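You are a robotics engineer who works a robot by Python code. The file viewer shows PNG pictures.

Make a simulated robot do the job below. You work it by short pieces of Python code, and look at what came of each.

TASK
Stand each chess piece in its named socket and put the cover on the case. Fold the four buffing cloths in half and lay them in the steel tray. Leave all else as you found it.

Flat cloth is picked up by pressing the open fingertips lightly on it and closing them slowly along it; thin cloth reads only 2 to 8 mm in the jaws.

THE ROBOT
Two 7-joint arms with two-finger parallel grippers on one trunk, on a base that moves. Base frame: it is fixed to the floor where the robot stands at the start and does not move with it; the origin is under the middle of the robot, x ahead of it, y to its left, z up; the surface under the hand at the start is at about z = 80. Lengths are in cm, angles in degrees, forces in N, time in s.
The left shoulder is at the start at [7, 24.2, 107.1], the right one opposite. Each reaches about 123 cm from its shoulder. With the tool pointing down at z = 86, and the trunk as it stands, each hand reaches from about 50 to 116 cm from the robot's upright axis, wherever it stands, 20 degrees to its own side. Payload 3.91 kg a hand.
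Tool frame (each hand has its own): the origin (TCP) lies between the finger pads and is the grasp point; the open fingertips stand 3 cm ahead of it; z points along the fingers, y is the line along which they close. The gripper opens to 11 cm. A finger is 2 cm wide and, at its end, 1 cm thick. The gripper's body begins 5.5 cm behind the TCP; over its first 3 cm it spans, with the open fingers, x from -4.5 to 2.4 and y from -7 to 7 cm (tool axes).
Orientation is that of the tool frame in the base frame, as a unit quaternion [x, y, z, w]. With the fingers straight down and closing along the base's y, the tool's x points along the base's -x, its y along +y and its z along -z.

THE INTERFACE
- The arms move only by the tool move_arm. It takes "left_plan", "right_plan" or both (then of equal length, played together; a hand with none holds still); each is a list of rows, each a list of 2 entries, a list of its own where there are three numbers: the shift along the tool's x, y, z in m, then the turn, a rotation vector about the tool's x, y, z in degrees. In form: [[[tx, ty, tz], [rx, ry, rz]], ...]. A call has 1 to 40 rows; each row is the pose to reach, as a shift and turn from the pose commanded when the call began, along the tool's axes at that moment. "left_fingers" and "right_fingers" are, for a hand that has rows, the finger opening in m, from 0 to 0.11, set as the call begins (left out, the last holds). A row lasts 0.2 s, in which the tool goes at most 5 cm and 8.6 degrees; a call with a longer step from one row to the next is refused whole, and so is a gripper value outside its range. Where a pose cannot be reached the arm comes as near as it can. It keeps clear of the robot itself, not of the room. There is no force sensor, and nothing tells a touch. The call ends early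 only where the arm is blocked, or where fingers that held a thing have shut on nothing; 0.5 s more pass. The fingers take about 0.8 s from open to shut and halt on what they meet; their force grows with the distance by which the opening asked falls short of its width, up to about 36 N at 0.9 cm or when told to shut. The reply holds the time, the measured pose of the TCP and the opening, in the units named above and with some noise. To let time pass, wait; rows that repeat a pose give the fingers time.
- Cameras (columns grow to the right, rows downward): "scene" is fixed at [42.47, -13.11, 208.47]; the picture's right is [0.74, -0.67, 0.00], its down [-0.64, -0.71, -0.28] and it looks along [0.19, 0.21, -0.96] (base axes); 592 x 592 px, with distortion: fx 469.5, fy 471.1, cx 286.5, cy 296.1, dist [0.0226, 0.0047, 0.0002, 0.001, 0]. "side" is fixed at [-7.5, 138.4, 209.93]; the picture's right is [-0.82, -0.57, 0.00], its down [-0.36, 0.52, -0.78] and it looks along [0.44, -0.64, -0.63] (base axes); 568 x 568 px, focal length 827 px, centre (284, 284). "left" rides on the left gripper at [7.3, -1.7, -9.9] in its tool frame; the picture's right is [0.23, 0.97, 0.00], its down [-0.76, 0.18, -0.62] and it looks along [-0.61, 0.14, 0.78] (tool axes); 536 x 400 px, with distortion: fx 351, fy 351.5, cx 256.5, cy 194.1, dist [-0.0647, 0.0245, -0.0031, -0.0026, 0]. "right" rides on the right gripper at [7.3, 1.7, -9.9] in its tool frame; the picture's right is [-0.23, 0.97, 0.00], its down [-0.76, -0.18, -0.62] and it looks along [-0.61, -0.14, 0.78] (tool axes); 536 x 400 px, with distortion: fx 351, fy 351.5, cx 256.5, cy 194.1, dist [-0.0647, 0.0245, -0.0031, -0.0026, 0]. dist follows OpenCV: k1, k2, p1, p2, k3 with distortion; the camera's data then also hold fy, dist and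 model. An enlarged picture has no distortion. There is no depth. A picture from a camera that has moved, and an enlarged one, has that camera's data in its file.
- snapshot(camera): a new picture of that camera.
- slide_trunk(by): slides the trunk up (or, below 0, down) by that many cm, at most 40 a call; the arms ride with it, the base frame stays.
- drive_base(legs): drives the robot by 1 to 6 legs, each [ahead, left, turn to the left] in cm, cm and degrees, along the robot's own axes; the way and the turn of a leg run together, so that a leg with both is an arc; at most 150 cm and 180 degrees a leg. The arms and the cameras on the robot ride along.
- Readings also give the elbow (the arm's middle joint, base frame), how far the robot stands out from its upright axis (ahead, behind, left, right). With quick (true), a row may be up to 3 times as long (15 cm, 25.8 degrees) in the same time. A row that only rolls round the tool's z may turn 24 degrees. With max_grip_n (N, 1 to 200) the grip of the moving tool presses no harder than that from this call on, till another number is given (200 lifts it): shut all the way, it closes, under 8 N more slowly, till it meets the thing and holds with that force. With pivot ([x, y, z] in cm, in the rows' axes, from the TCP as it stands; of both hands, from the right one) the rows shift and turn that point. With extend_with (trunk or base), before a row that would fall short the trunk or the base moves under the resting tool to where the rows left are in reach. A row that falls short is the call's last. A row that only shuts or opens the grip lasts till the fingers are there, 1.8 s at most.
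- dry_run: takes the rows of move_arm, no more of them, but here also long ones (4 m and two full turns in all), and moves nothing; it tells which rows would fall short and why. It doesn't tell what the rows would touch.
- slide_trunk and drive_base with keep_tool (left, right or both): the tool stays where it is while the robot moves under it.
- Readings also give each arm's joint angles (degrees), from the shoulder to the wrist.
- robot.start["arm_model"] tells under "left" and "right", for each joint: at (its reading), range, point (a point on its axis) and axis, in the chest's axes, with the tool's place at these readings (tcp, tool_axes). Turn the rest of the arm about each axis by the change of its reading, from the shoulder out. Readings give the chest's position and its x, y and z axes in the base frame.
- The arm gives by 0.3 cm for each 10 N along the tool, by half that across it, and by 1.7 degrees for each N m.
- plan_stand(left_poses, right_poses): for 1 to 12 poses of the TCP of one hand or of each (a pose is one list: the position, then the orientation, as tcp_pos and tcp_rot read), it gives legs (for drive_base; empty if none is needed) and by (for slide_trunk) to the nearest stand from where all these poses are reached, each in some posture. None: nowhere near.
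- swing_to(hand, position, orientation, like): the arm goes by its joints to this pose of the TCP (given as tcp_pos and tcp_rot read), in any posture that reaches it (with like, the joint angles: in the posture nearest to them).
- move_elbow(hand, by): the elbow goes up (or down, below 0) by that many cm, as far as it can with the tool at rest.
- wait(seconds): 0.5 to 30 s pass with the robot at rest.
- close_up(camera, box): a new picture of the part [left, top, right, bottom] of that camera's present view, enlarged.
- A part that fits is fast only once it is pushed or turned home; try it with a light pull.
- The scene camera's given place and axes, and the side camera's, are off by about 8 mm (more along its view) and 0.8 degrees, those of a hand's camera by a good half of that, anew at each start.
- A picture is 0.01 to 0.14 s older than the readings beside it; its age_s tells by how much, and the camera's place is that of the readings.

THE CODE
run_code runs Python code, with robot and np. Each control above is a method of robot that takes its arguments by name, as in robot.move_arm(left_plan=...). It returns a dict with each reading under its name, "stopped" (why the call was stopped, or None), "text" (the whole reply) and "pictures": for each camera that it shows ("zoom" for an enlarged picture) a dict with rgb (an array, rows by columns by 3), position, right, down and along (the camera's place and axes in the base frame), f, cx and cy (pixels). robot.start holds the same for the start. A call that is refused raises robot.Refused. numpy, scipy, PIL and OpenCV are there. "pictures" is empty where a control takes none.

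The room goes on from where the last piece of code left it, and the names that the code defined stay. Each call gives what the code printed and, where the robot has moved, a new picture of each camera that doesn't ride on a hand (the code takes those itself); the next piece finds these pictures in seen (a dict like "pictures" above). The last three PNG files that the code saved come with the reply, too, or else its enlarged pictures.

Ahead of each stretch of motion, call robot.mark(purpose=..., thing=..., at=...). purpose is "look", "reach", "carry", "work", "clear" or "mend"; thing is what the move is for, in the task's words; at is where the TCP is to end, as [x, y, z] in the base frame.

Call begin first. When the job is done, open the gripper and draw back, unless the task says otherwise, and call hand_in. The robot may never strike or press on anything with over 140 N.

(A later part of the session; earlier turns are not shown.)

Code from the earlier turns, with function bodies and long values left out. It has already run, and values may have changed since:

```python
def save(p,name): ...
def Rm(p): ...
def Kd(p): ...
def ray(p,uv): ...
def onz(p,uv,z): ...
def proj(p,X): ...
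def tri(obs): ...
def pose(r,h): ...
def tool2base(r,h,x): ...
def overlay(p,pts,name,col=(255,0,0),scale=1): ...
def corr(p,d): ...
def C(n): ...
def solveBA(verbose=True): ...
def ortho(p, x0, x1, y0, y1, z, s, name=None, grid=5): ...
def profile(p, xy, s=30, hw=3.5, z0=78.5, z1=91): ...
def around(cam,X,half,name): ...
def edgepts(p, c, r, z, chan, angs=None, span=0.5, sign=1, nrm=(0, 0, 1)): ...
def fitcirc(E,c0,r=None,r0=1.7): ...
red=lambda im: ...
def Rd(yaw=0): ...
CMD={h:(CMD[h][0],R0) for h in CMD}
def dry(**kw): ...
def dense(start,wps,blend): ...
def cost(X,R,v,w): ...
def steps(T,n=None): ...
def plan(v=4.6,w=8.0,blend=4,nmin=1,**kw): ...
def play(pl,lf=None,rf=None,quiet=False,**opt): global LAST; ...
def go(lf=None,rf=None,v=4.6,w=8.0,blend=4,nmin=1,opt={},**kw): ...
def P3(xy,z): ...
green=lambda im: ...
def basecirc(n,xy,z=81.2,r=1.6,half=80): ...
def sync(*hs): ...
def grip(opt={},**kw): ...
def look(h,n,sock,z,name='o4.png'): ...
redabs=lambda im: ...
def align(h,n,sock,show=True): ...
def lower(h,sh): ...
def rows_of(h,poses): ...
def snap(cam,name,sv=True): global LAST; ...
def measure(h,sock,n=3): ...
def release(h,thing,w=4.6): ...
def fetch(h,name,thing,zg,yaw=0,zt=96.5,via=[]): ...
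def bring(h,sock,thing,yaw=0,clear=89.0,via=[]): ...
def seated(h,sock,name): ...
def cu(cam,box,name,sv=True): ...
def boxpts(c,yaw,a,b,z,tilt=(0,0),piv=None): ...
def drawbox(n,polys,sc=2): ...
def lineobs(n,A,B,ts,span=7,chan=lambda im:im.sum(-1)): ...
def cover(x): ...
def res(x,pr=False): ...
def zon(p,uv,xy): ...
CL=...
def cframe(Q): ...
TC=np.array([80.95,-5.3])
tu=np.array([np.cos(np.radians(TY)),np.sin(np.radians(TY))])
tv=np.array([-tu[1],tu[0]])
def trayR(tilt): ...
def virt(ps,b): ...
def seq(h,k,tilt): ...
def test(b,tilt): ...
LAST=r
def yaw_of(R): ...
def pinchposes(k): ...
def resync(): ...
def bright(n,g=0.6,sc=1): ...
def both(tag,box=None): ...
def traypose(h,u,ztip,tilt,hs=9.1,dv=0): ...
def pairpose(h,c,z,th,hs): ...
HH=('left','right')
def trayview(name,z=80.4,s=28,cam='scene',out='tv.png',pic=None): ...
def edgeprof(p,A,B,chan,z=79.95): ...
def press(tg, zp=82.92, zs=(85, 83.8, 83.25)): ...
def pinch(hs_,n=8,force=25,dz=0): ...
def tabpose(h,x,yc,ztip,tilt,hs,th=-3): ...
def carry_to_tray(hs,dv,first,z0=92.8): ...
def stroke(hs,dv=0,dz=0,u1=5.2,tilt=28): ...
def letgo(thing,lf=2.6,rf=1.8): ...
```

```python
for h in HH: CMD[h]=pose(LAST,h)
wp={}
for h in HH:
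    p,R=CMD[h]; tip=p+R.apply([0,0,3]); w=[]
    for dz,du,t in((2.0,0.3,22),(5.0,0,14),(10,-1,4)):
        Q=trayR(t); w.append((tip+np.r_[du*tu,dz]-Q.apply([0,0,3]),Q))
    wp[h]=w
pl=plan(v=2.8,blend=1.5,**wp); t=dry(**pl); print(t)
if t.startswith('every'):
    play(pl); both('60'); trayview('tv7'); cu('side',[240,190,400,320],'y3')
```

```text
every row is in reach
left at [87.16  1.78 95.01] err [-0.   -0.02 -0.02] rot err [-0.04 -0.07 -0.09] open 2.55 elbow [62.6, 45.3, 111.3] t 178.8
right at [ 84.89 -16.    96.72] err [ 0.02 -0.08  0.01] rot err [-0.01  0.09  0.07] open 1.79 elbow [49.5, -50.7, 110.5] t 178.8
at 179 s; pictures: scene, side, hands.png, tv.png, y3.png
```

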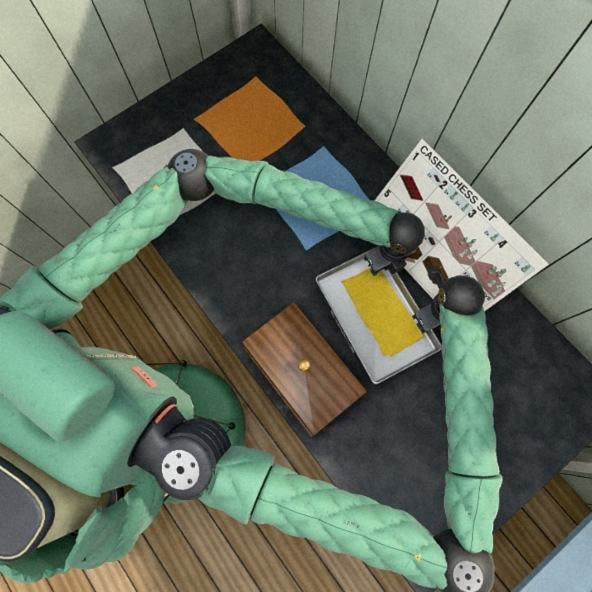

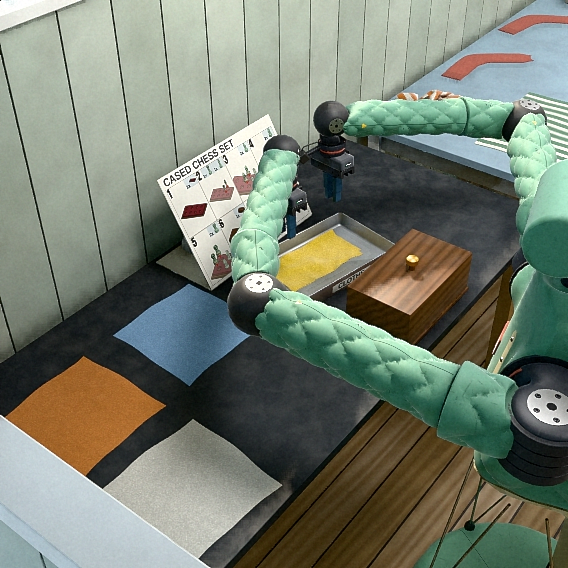

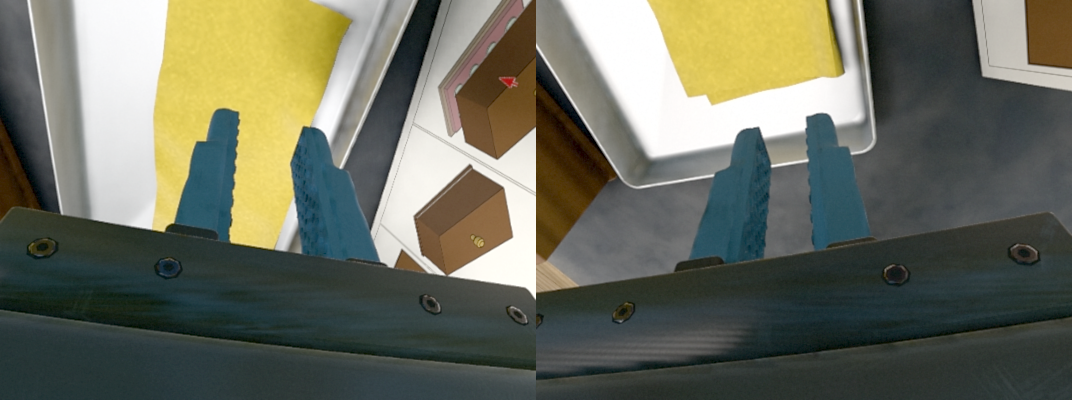

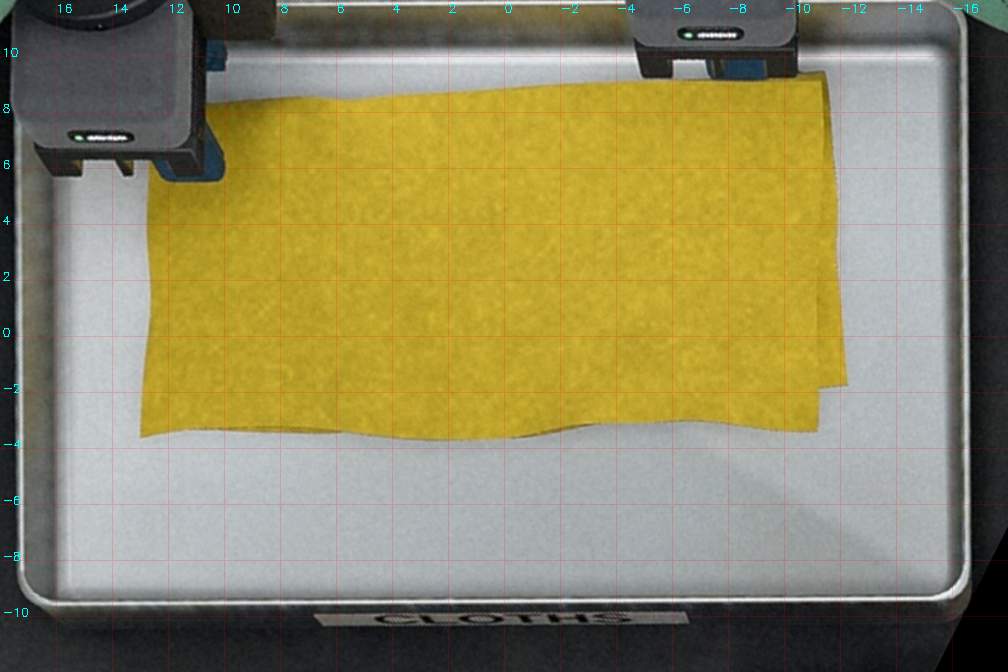

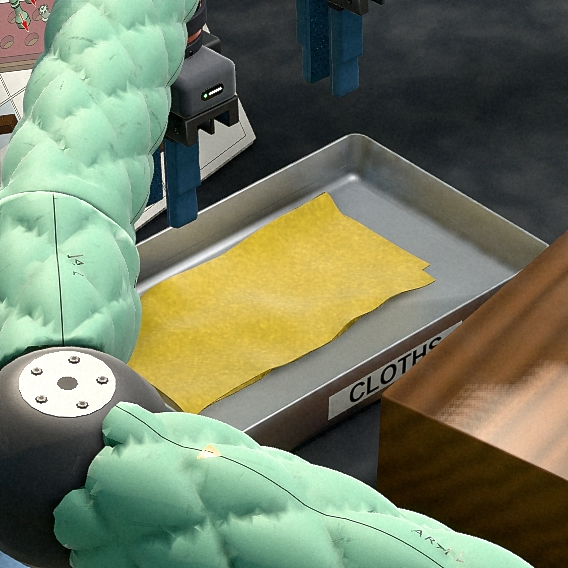

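```python
HS=9.35
def to_cloth(k,via,op=5.3):
    xy,R=pinchposes(k)
    robot.mark(purpose="reach",thing=k+" buffing cloth",at=[*map(float,xy['right']),83.0])
    sync(*HH)
    pl=plan(**{h:[w(h) for w in via]+[(P3(xy[h],89),R),(P3(xy[h],83.7),R)] for h in HH},blend=5,v=4.3)
    for h in HH: pl[h]+=[(P3(xy[h],z),R) for z in(83.25,83.02,82.9)]
    t=dry(**pl); print(t,len(pl['left']),min(round(float(np.linalg.norm((a[0]-b[0])[:2])),1) for a,b in zip(pl['left'],pl['right'])))
    if not t.startswith('every'): return None
    r=play(pl,op,op)
    if r['stopped']: resync()
    return r
r=to_cloth('blue',[lambda h:pairpose(h,(88,16),96,-9,9.35)])
both('61')
```

```text
every row is in reach 16 17.9
left at [94.42 42.27 83.11] err [-0.03  0.1   0.21] rot err [ 0.32 -0.18 -0.05] open 5.25 elbow [53.8, 72.7, 105.3] t 182.3
right at [92.64 23.68 83.13] err [-0.1   0.13  0.23] rot err [ 0.32 -0.01 -0.05] open 5.3 elbow [73.91, -22.5, 112.6] t 182.3
at 182 s; pictures: scene, side, hands.png
```

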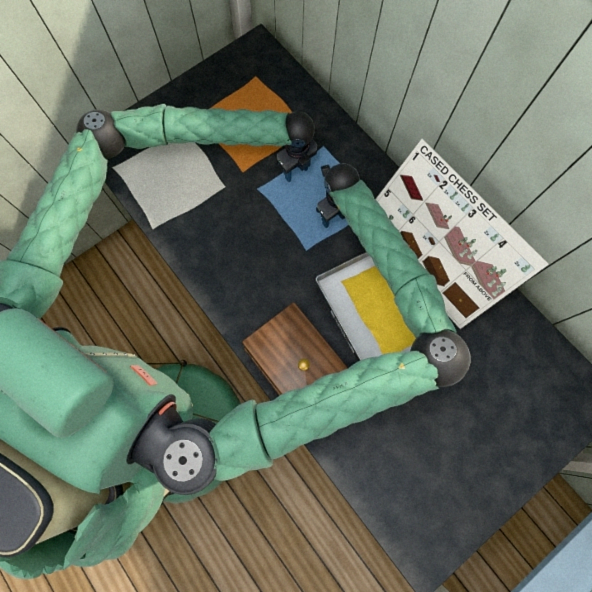

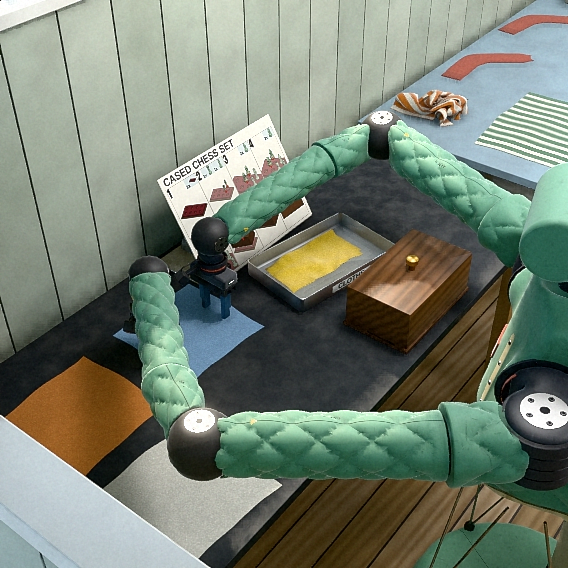

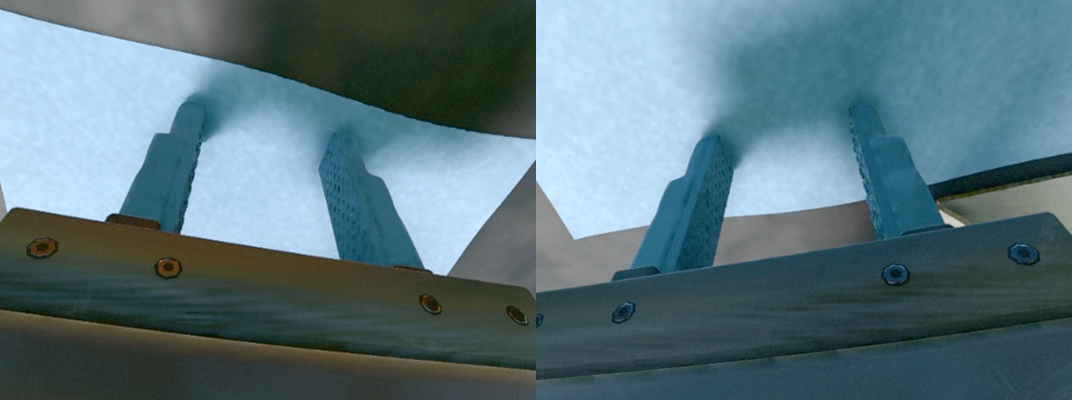

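```python
robot.mark(purpose="work",thing="blue buffing cloth",at=list(map(float,CMD['right'][0])))
grip(left=3.0,right=3.0,opt=dict(max_grip_n=25))
both('62'); cu('scene',[250,135,380,265],'y2'); cu('side',[255,205,385,305],'y3')
```

```text
left at [94.53 42.21 83.11] err [0.08 0.04 0.21] rot err [0.08 0.08 0.03] open 3.02 elbow [53.9, 72.5, 105.2] t 183.7
right at [92.7  23.65 83.13] err [-0.04  0.1   0.23] rot err [ 0.08  0.08 -0.05] open 2.96 elbow [74.0, -22.4, 112.6] t 183.7
at 184 s; pictures: scene, side, hands.png, y2.png, y3.png
```

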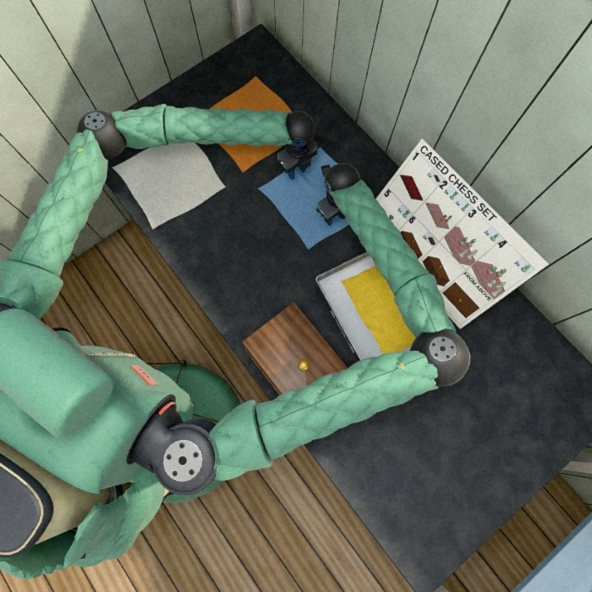

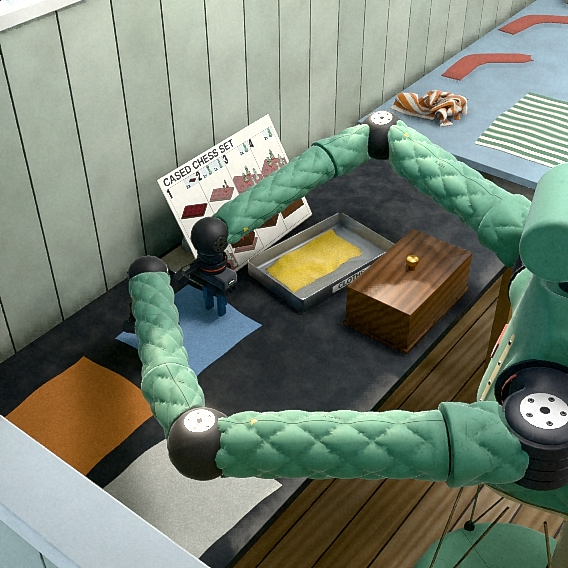

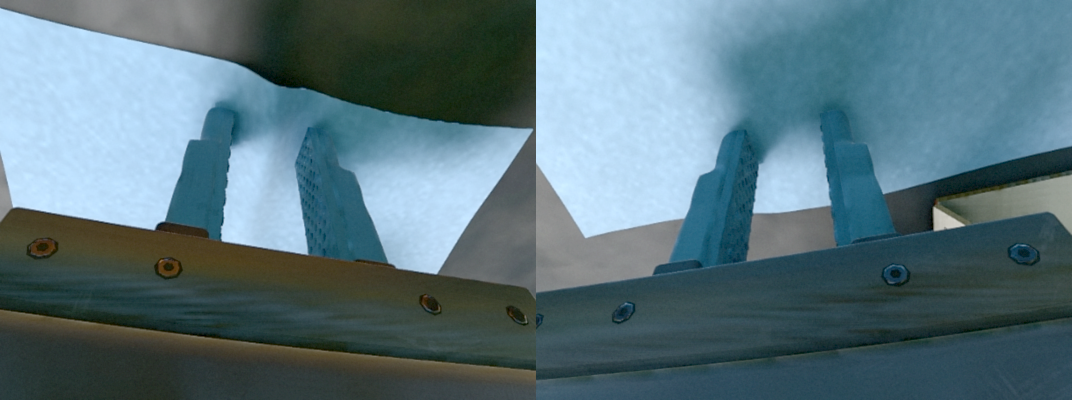

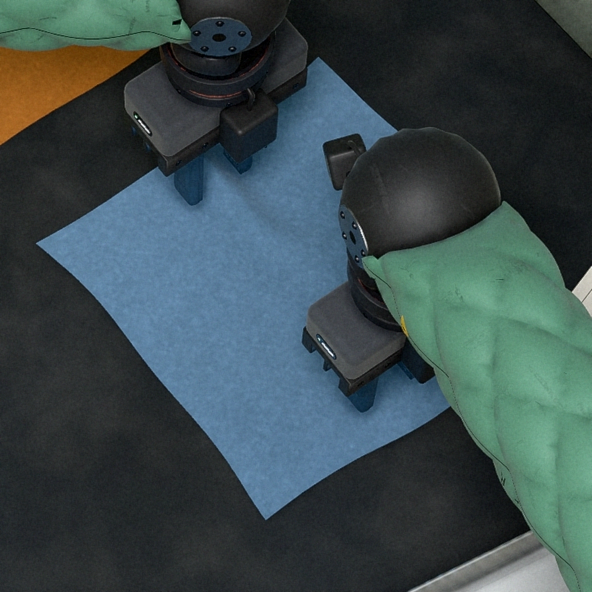

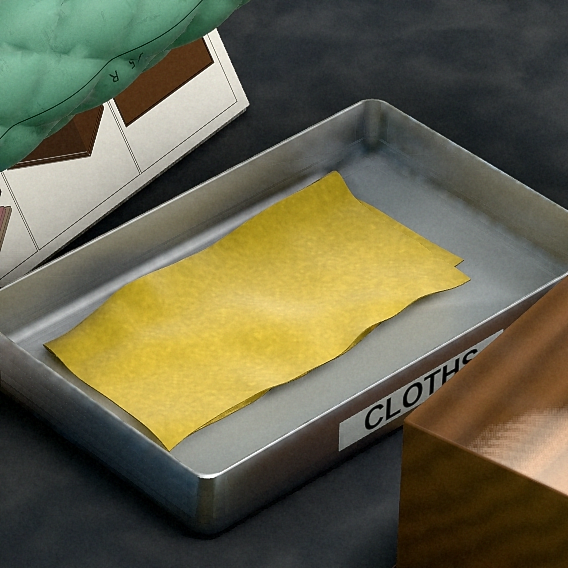

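```python
print(onz(C('y2'),[(318,57),(266,519),(36,242)],79.95)[:,:2]-CL['blue'][[0,2,3]])
grip(left=0,right=0,opt=dict(max_grip_n=25))
both('63'); cu('scene',[250,135,380,265],'y2'); cu('side',[100,270,280,400],'y3')
```

```text
[[-1.1   0.42]
 [ 0.74 -0.14]
 [ 0.41 -0.04]]
left at [94.5  42.16 83.11] err [ 0.05 -0.01  0.21] rot err [-0.01 -0.16 -0.05] open 0.21 elbow [53.8, 72.6, 105.2] t 185.9
right at [92.74 23.67 83.16] err [-0.    0.12  0.26] rot err [0.25 0.07 0.11] open 0.18 elbow [73.9, -22.5, 112.6] t 185.9
at 186 s; pictures: scene, side, hands.png, y2.png, y3.png
```

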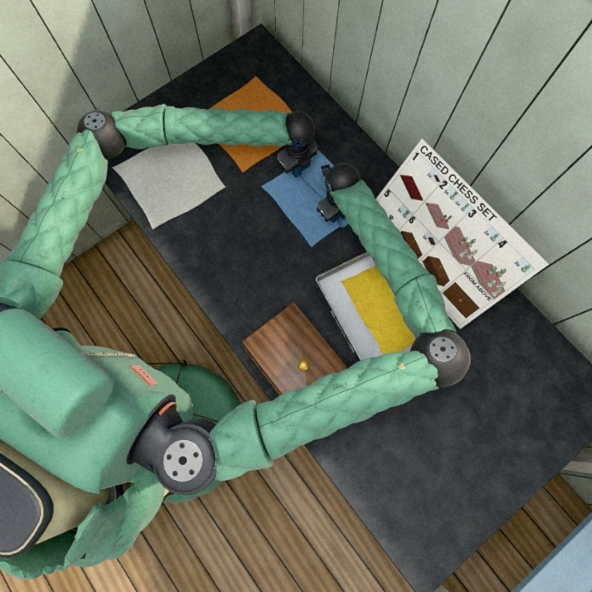

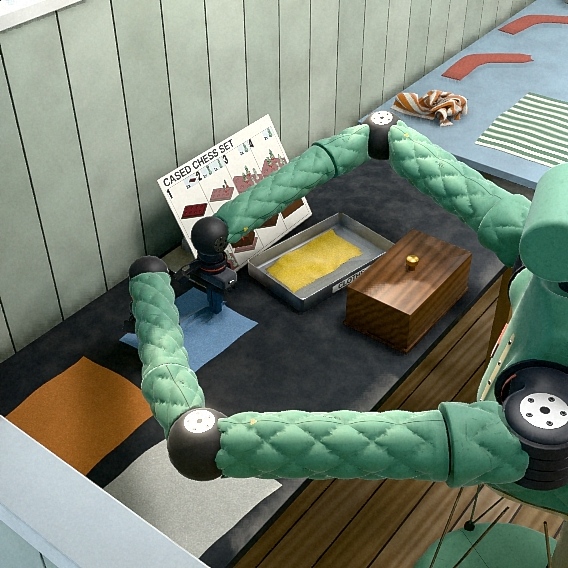

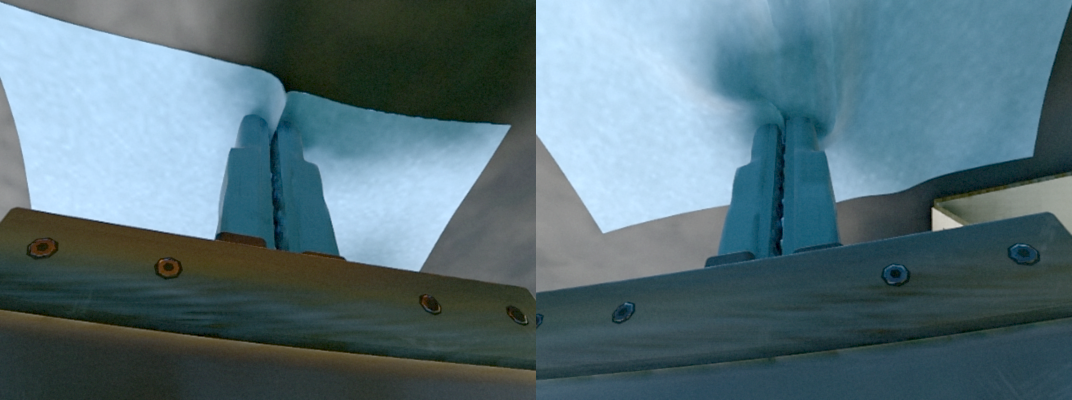

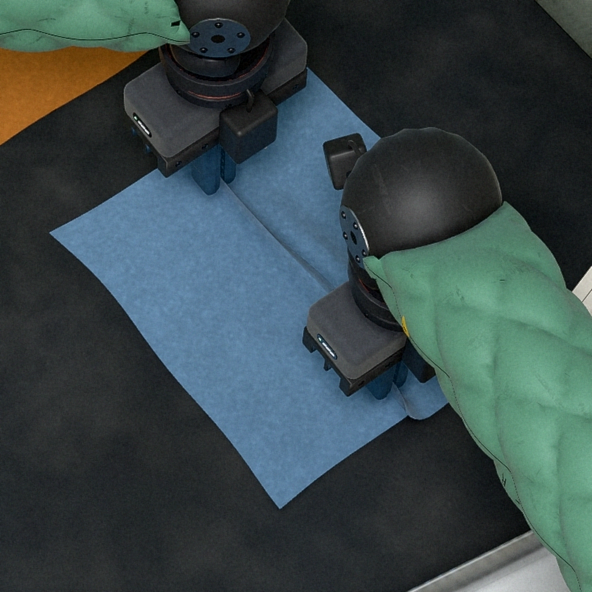

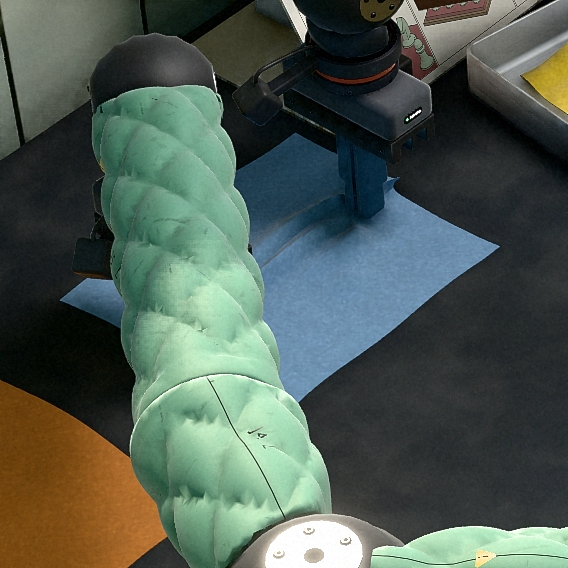

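```python
print('moved',onz(C('L63'),(511,124),80)[:2]-CL['blue'][0],onz(C('R63'),(1032-536,156),80)[:2]-CL['blue'][1],onz(C('y2'),[(280,509),(49,232)],79.95)[:,:2]-CL['blue'][[2,3]])
TC=TC+0.1*tu
c,th,v=cframe(CL['blue']); hs=9.1
robot.mark(purpose="carry",thing="blue buffing cloth",at=list(map(float,traypose('right',5.2,82.2,24,hs)[0])))
pl=carry_to_tray(hs,0,[lambda h:pairpose(h,c,91,th,9.2),lambda h:pairpose(h,c+[-3,-2],101,th,hs),lambda h:pairpose(h,(81,14),101.6,-11,hs)],z0=93.4)
t=dry(**pl); print(t,len(pl['left']))
for p,_ in pl['right']: print(p,end=' ')
if t.startswith('every'):
    play(pl); both('64'); cu('scene',[305,240,450,385],'y2'); cu('side',[270,190,400,320],'y3')
```

```text
moved [-2.7   0.48] [-2.08  0.28] [[ 1.87 -0.22]
 [ 1.55 -0.05]]
every row is in reach 20
[92.75 23.58 84.52] [92.74 23.63 87.77] [92.47 23.5  91.  ] [91.81 23.1  94.15] [90.9  22.52 97.21] [89.66 21.31 99.91] [ 87.94  18.89 101.09] [ 86.21  16.14 101.2 ] [ 84.49  13.39 101.3 ] [ 82.76  10.64 101.4 ] [ 81.12   7.84 101.48] [ 79.62   4.97 101.55] [ 78.26   2.02 101.58] [ 77.04  -0.99 101.6 ] [ 75.92  -4.04 101.6 ] [ 74.81  -7.09 101.6 ] [ 73.68 -10.13 101.58] [ 72.24 -12.28  99.99] [ 71.28 -12.17  97.59] [ 70.82 -12.05  96.38] left at [75.34  5.61 96.34] err [-0.1   0.06 -0.04] rot err [ 0.02 -0.11 -0.12] open 0.21 elbow [61.4, 53.2, 113.0] t 191.0
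right at [ 70.81 -11.89  96.43] err [-0.01  0.16  0.05] rot err [0.22 0.02 0.29] open 0.18 elbow [44.3, -53.3, 108.2] t 191.0
at 192 s; pictures: scene, side, hands.png, y2.png, y3.png
```

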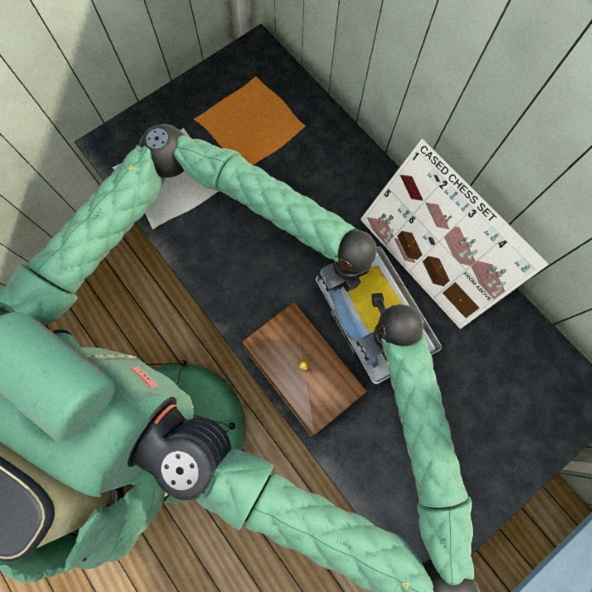

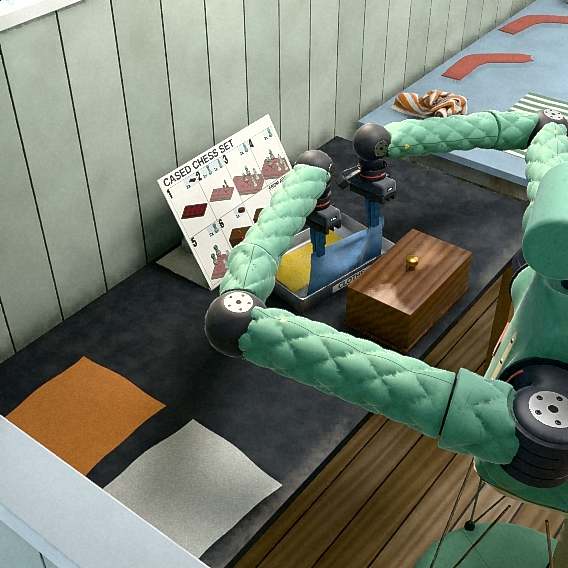

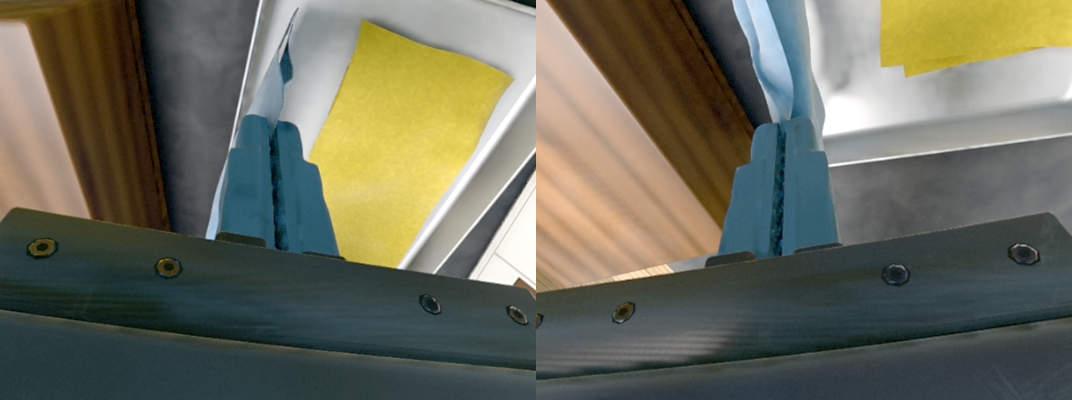

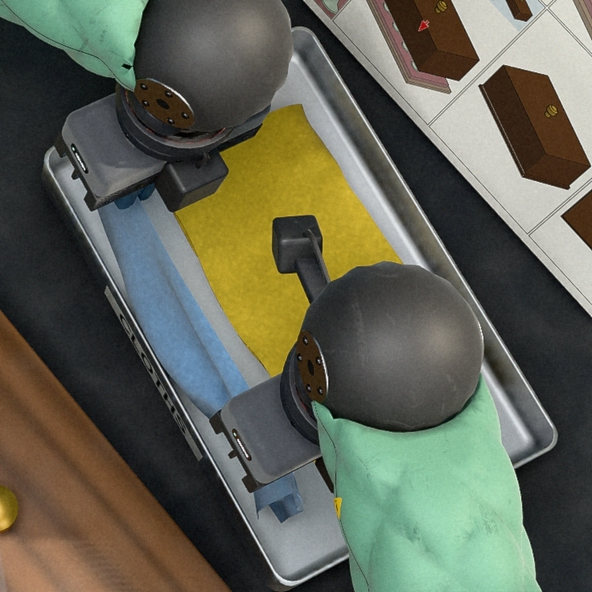

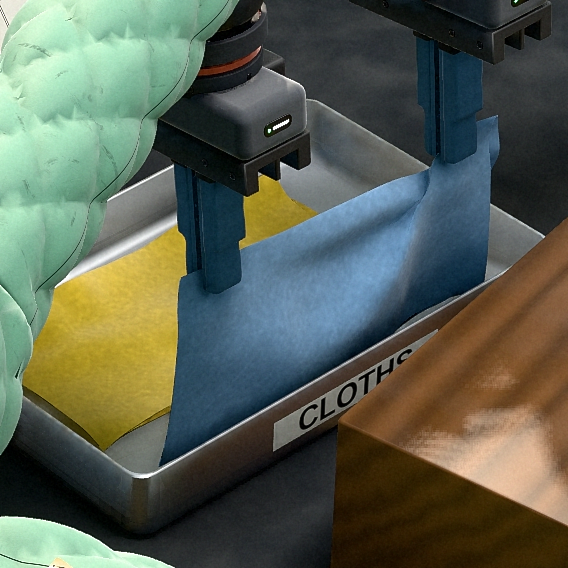

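```python
def stroke(hs,dv=0,dz=0,u1=5.6,tilt=25):
    return plan(**{h:[traypose(h,-7.2,91.2+dz/2,10,hs,dv),traypose(h,-4.8,88.9+dz/2,15,hs,dv),traypose(h,0.0,84.5+dz,21,hs,dv),traypose(h,2.2,82.8+dz,24,hs,dv),traypose(h,u1,82.5+dz,tilt,hs,dv)] for h in HH},v=1.8,blend=1.5)
pl=stroke(9.1,0.3,0.4); t=dry(**pl); print(t)
if t.startswith('every'):
    play(pl); both('65'); trayview('tv8'); cu('side',[270,190,400,320],'y3')
```

```text
every row is in reach
left at [90.07  1.94 85.55] err [-0.01 -0.08 -0.07] rot err [-0.09 -0.45 -0.44] open 0.21 elbow [62.4, 36.8, 105.7] t 195.2
right at [ 85.43 -15.52  85.65] err [-0.03  0.06  0.03] rot err [-0.02 -0.04 -0.03] open 0.18 elbow [53.4, -48.4, 109.5] t 195.2
at 195 s; pictures: scene, side, hands.png, tv.png, y3.png
```

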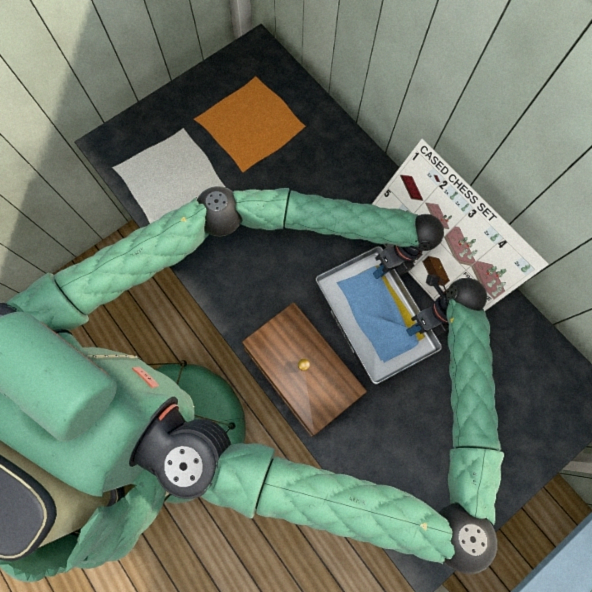

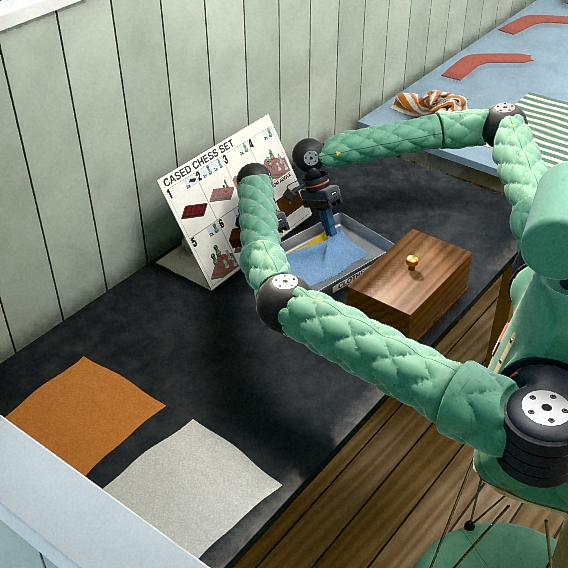

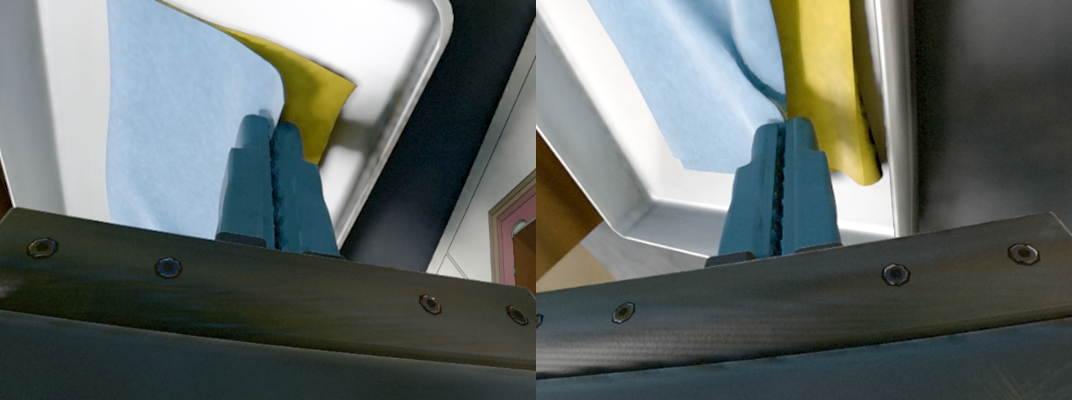

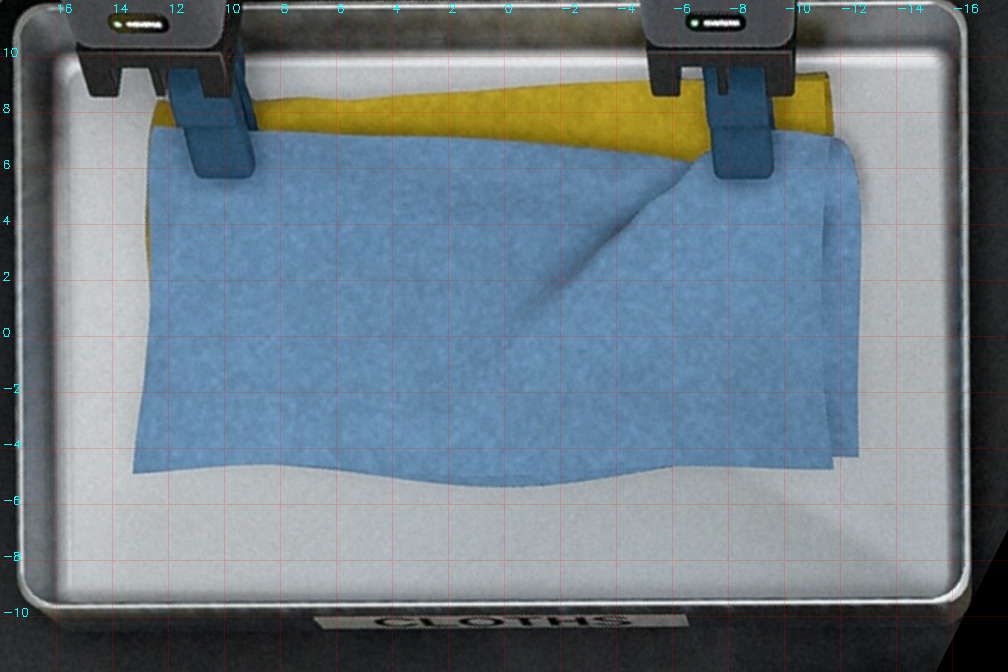

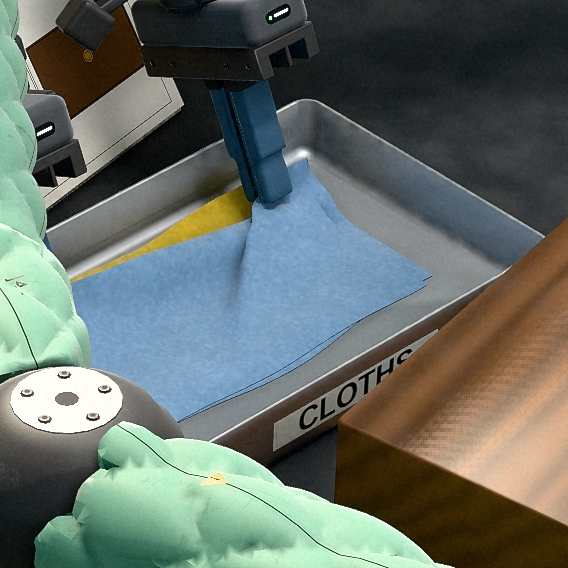

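```python
def letgo(thing,op=2.0):
    robot.mark(purpose="clear",thing=thing,at=list(map(float,CMD['right'][0]+[0,0,9])))
    grip(left=op,right=op)
    wp={}
    for h in HH:
        p,R=CMD[h]; tip=p+R.apply([0,0,3]); w=[]
        for dz,du,dv,t in((2.0,0.4,0,21),(5.0,0,0,14),(9,-1,2,6)):
            Q=trayR(t); w.append((tip+np.r_[du*tu+dv*tv,dz]-Q.apply([0,0,3]),Q))
        wp[h]=w
    pl=plan(v=3.2,blend=1.5,**wp); t=dry(**pl); print(t)
    if t.startswith('every'): play(pl); return True
if letgo("blue buffing cloth"):
    trayview('tv9'); both('66')
    r=to_cloth('orange',[lambda h:pairpose(h,(88,25),97,-9,9.35)])
    cu('side',[245,205,400,320],'y3')
```

```text
left at [90.07  1.98 85.6 ] err [-0.01 -0.04 -0.02] rot err [ 0.02 -0.36 -0.39] open 2.0 elbow [62.4, 36.8, 105.7] t 195.8
right at [ 85.41 -15.59  85.64] err [-0.05 -0.01  0.02] rot err [ 0.06  0.03 -0.05] open 2.0 elbow [53.3, -48.5, 109.5] t 195.8
every row is in reach
left at [88.63  4.4  94.82] err [-0.06 -0.05 -0.06] rot err [ 0.2   0.03 -0.12] open 2.0 elbow [62.3, 46.3, 112.7] t 198.0
right at [ 84.01 -13.08  94.91] err [-0.06  0.07  0.03] rot err [ 0.12 -0.05 -0.03] open 2.0 elbow [50.8, -49.9, 110.9] t 198.0
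every row is in reach 23 18.1
left at [95.77 75.32 83.11] err [0.01 0.23 0.21] rot err [-0.08 -0.08  0.08] open 5.3 elbow [45.3, 82.7, 106.1] t 203.1
right at [95.25 56.71 83.13] err [-0.11  0.32  0.23] rot err [ 0.    0.16 -0.24] open 5.28 elbow [76.0, 10.2, 111.1] t 203.1
at 203 s; pictures: scene, side, tv.png, hands.png, y3.png
```

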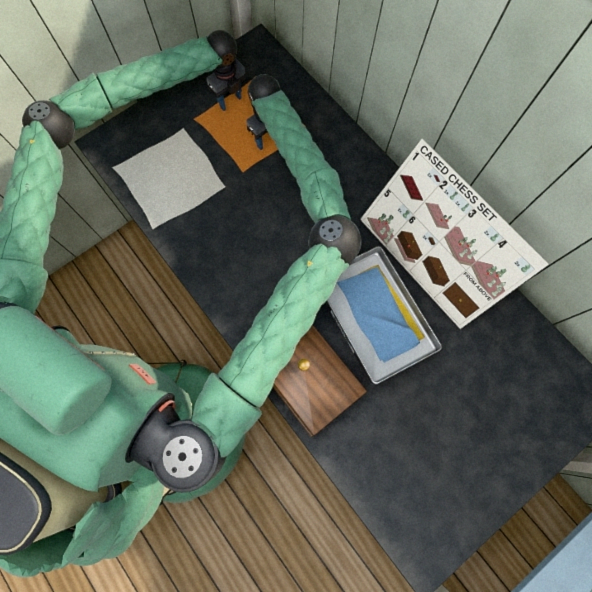

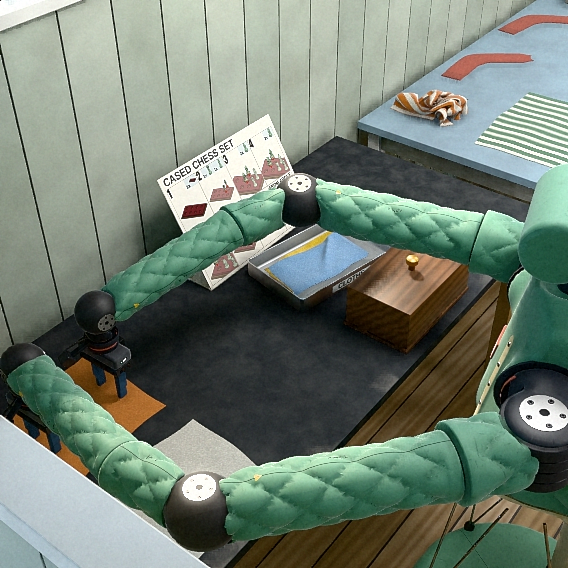

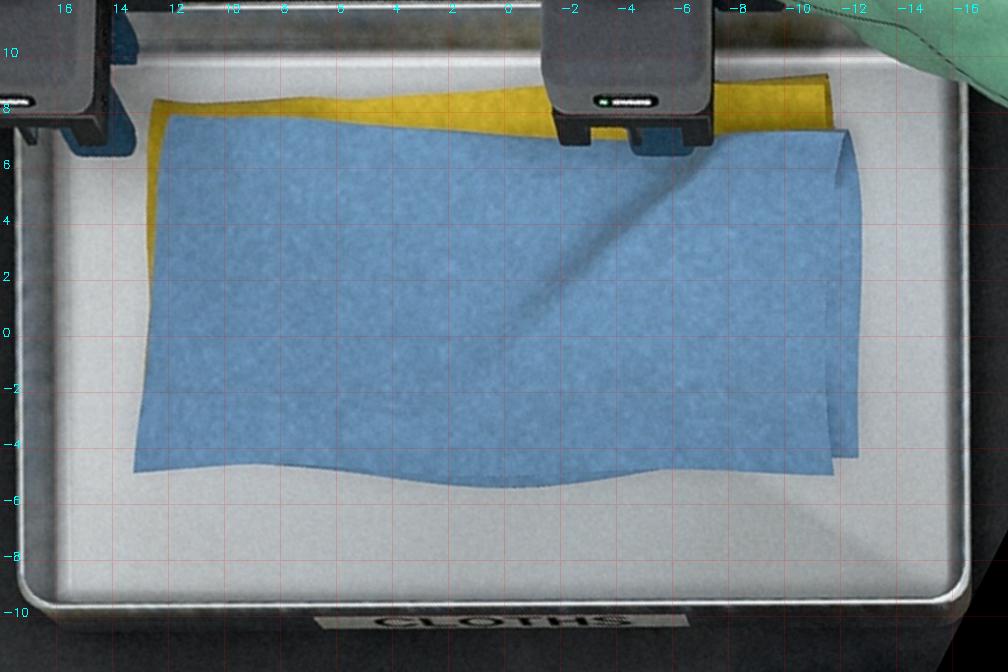

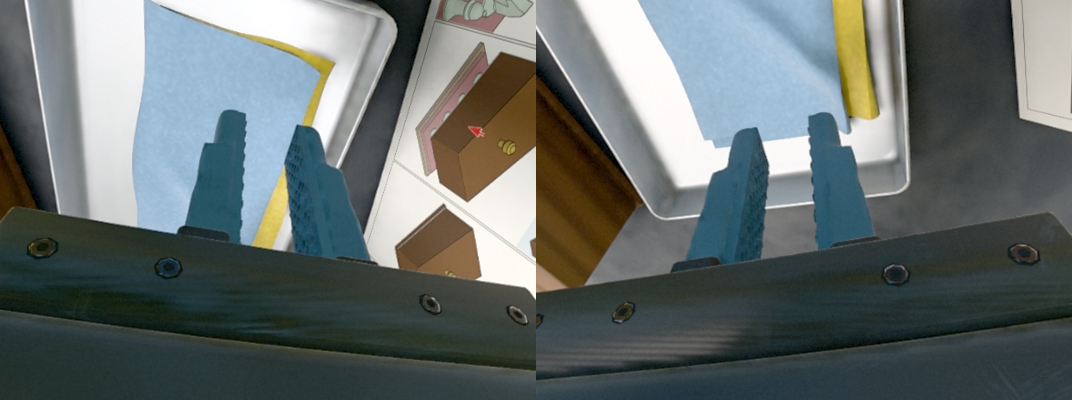

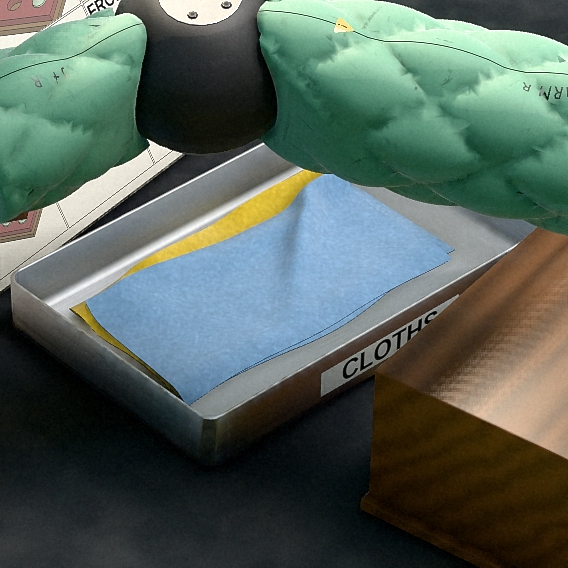

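```python
robot.mark(purpose="work",thing="orange buffing cloth",at=list(map(float,CMD['right'][0])))
grip(left=3.0,right=3.0,opt=dict(max_grip_n=25))
grip(left=0,right=0,opt=dict(max_grip_n=25))
both('67'); cu('scene',[185,60,315,190],'y2')
```

```text
left at [95.83 75.3  83.11] err [0.07 0.21 0.21] rot err [-0.   -0.16 -0.08] open 3.04 elbow [45.4, 82.7, 106.1] t 204.6
right at [95.27 56.66 83.12] err [-0.09  0.27  0.22] rot err [ 0.08  0.08 -0.24] open 2.94 elbow [76.0, 10.1, 111.1] t 204.6
left at [95.82 75.29 83.11] err [0.06 0.2  0.21] rot err [-0.08 -0.24 -0.24] open 0.21 elbow [45.3, 82.7, 106.0] t 206.6
right at [95.23 56.74 83.2 ] err [-0.13  0.35  0.3 ] rot err [ 0.24 -0.08  0.25] open 0.18 elbow [76.0, 10.1, 111.2] t 206.6
at 207 s; pictures: scene, side, hands.png, y2.png
```

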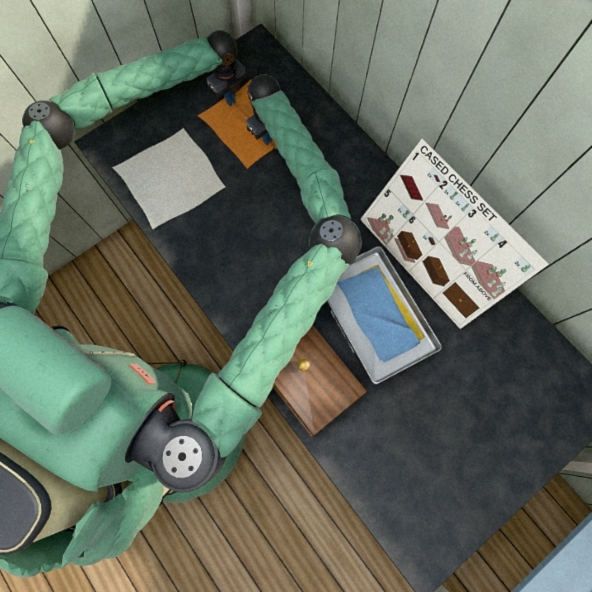

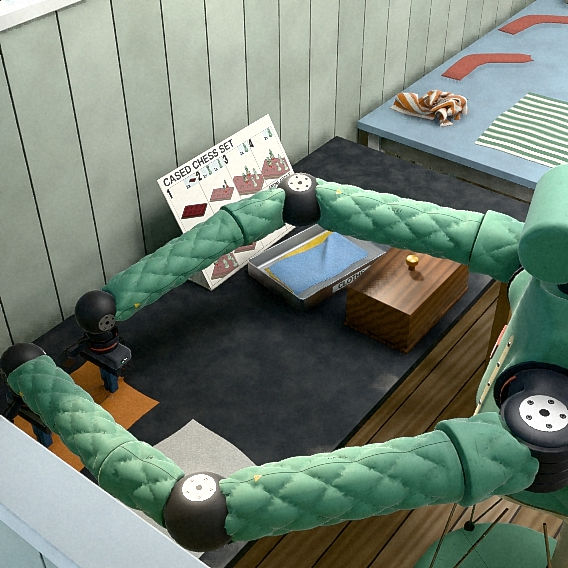

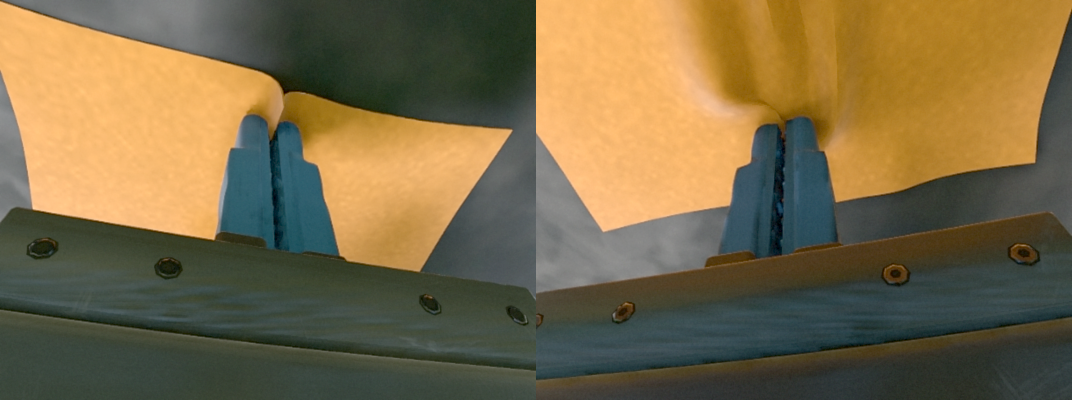

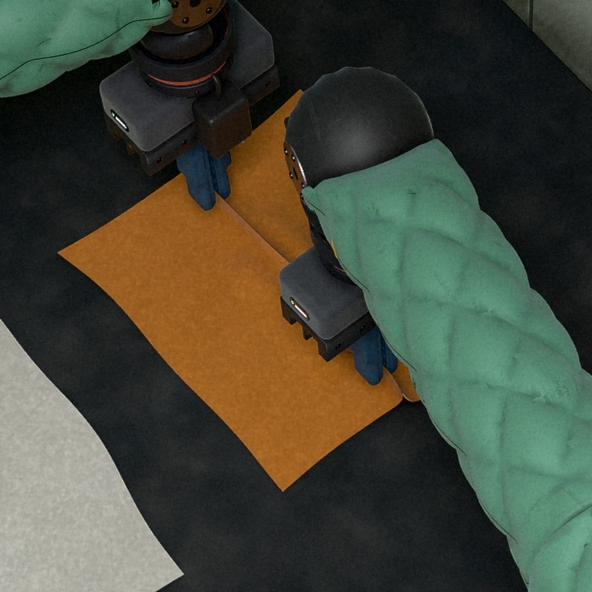

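```python
c,th,v=cframe(CL['orange']); hs=9.25
robot.mark(purpose="carry",thing="orange buffing cloth",at=list(map(float,traypose('right',5.6,83.3,25,hs)[0])))
pl=carry_to_tray(hs,0.3,[lambda h:pairpose(h,c,91,th,9.3),lambda h:pairpose(h,c+[-2,-4],101,th,hs),lambda h:pairpose(h,(81,16),101.8,-11,hs)],z0=93.4)
t=dry(**pl); print(t,len(pl['left']))
if t.startswith('every'):
    r=play(pl); both('68'); cu('side',[270,190,400,320],'y3')
    if not r['stopped'] and min(r['left_opening'],r['right_opening'])>0.1:
        pl=stroke(hs,0.3,0.8); t=dry(**pl); print(t)
        if t.startswith('every'):
            play(pl); trayview('tv10')
```

```text
every row is in reach 28
left at [75.54  6.1  96.36] err [-0.01  0.11 -0.02] rot err [-0.09  0.22 -0.02] open 0.21 elbow [61.1, 53.6, 114.6] t 213.3
right at [ 70.83 -11.89  96.38] err [-0.03  0.02 -0.  ] rot err [ 0.29 -0.08  0.21] open 0.18 elbow [44.3, -53.3, 108.1] t 213.3
every row is in reach
left at [90.15  2.19 86.05] err [0.04 0.02 0.03] rot err [ 0.01 -0.12 -0.21] open 0.21 elbow [62.4, 36.9, 107.1] t 217.6
right at [ 85.45 -15.74  86.04] err [ 0.03 -0.01  0.02] rot err [ 0.11 -0.39  0.01] open 0.18 elbow [53.2, -48.5, 110.0] t 217.6
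at 218 s; pictures: scene, side, hands.png, y3.png, tv.png
```

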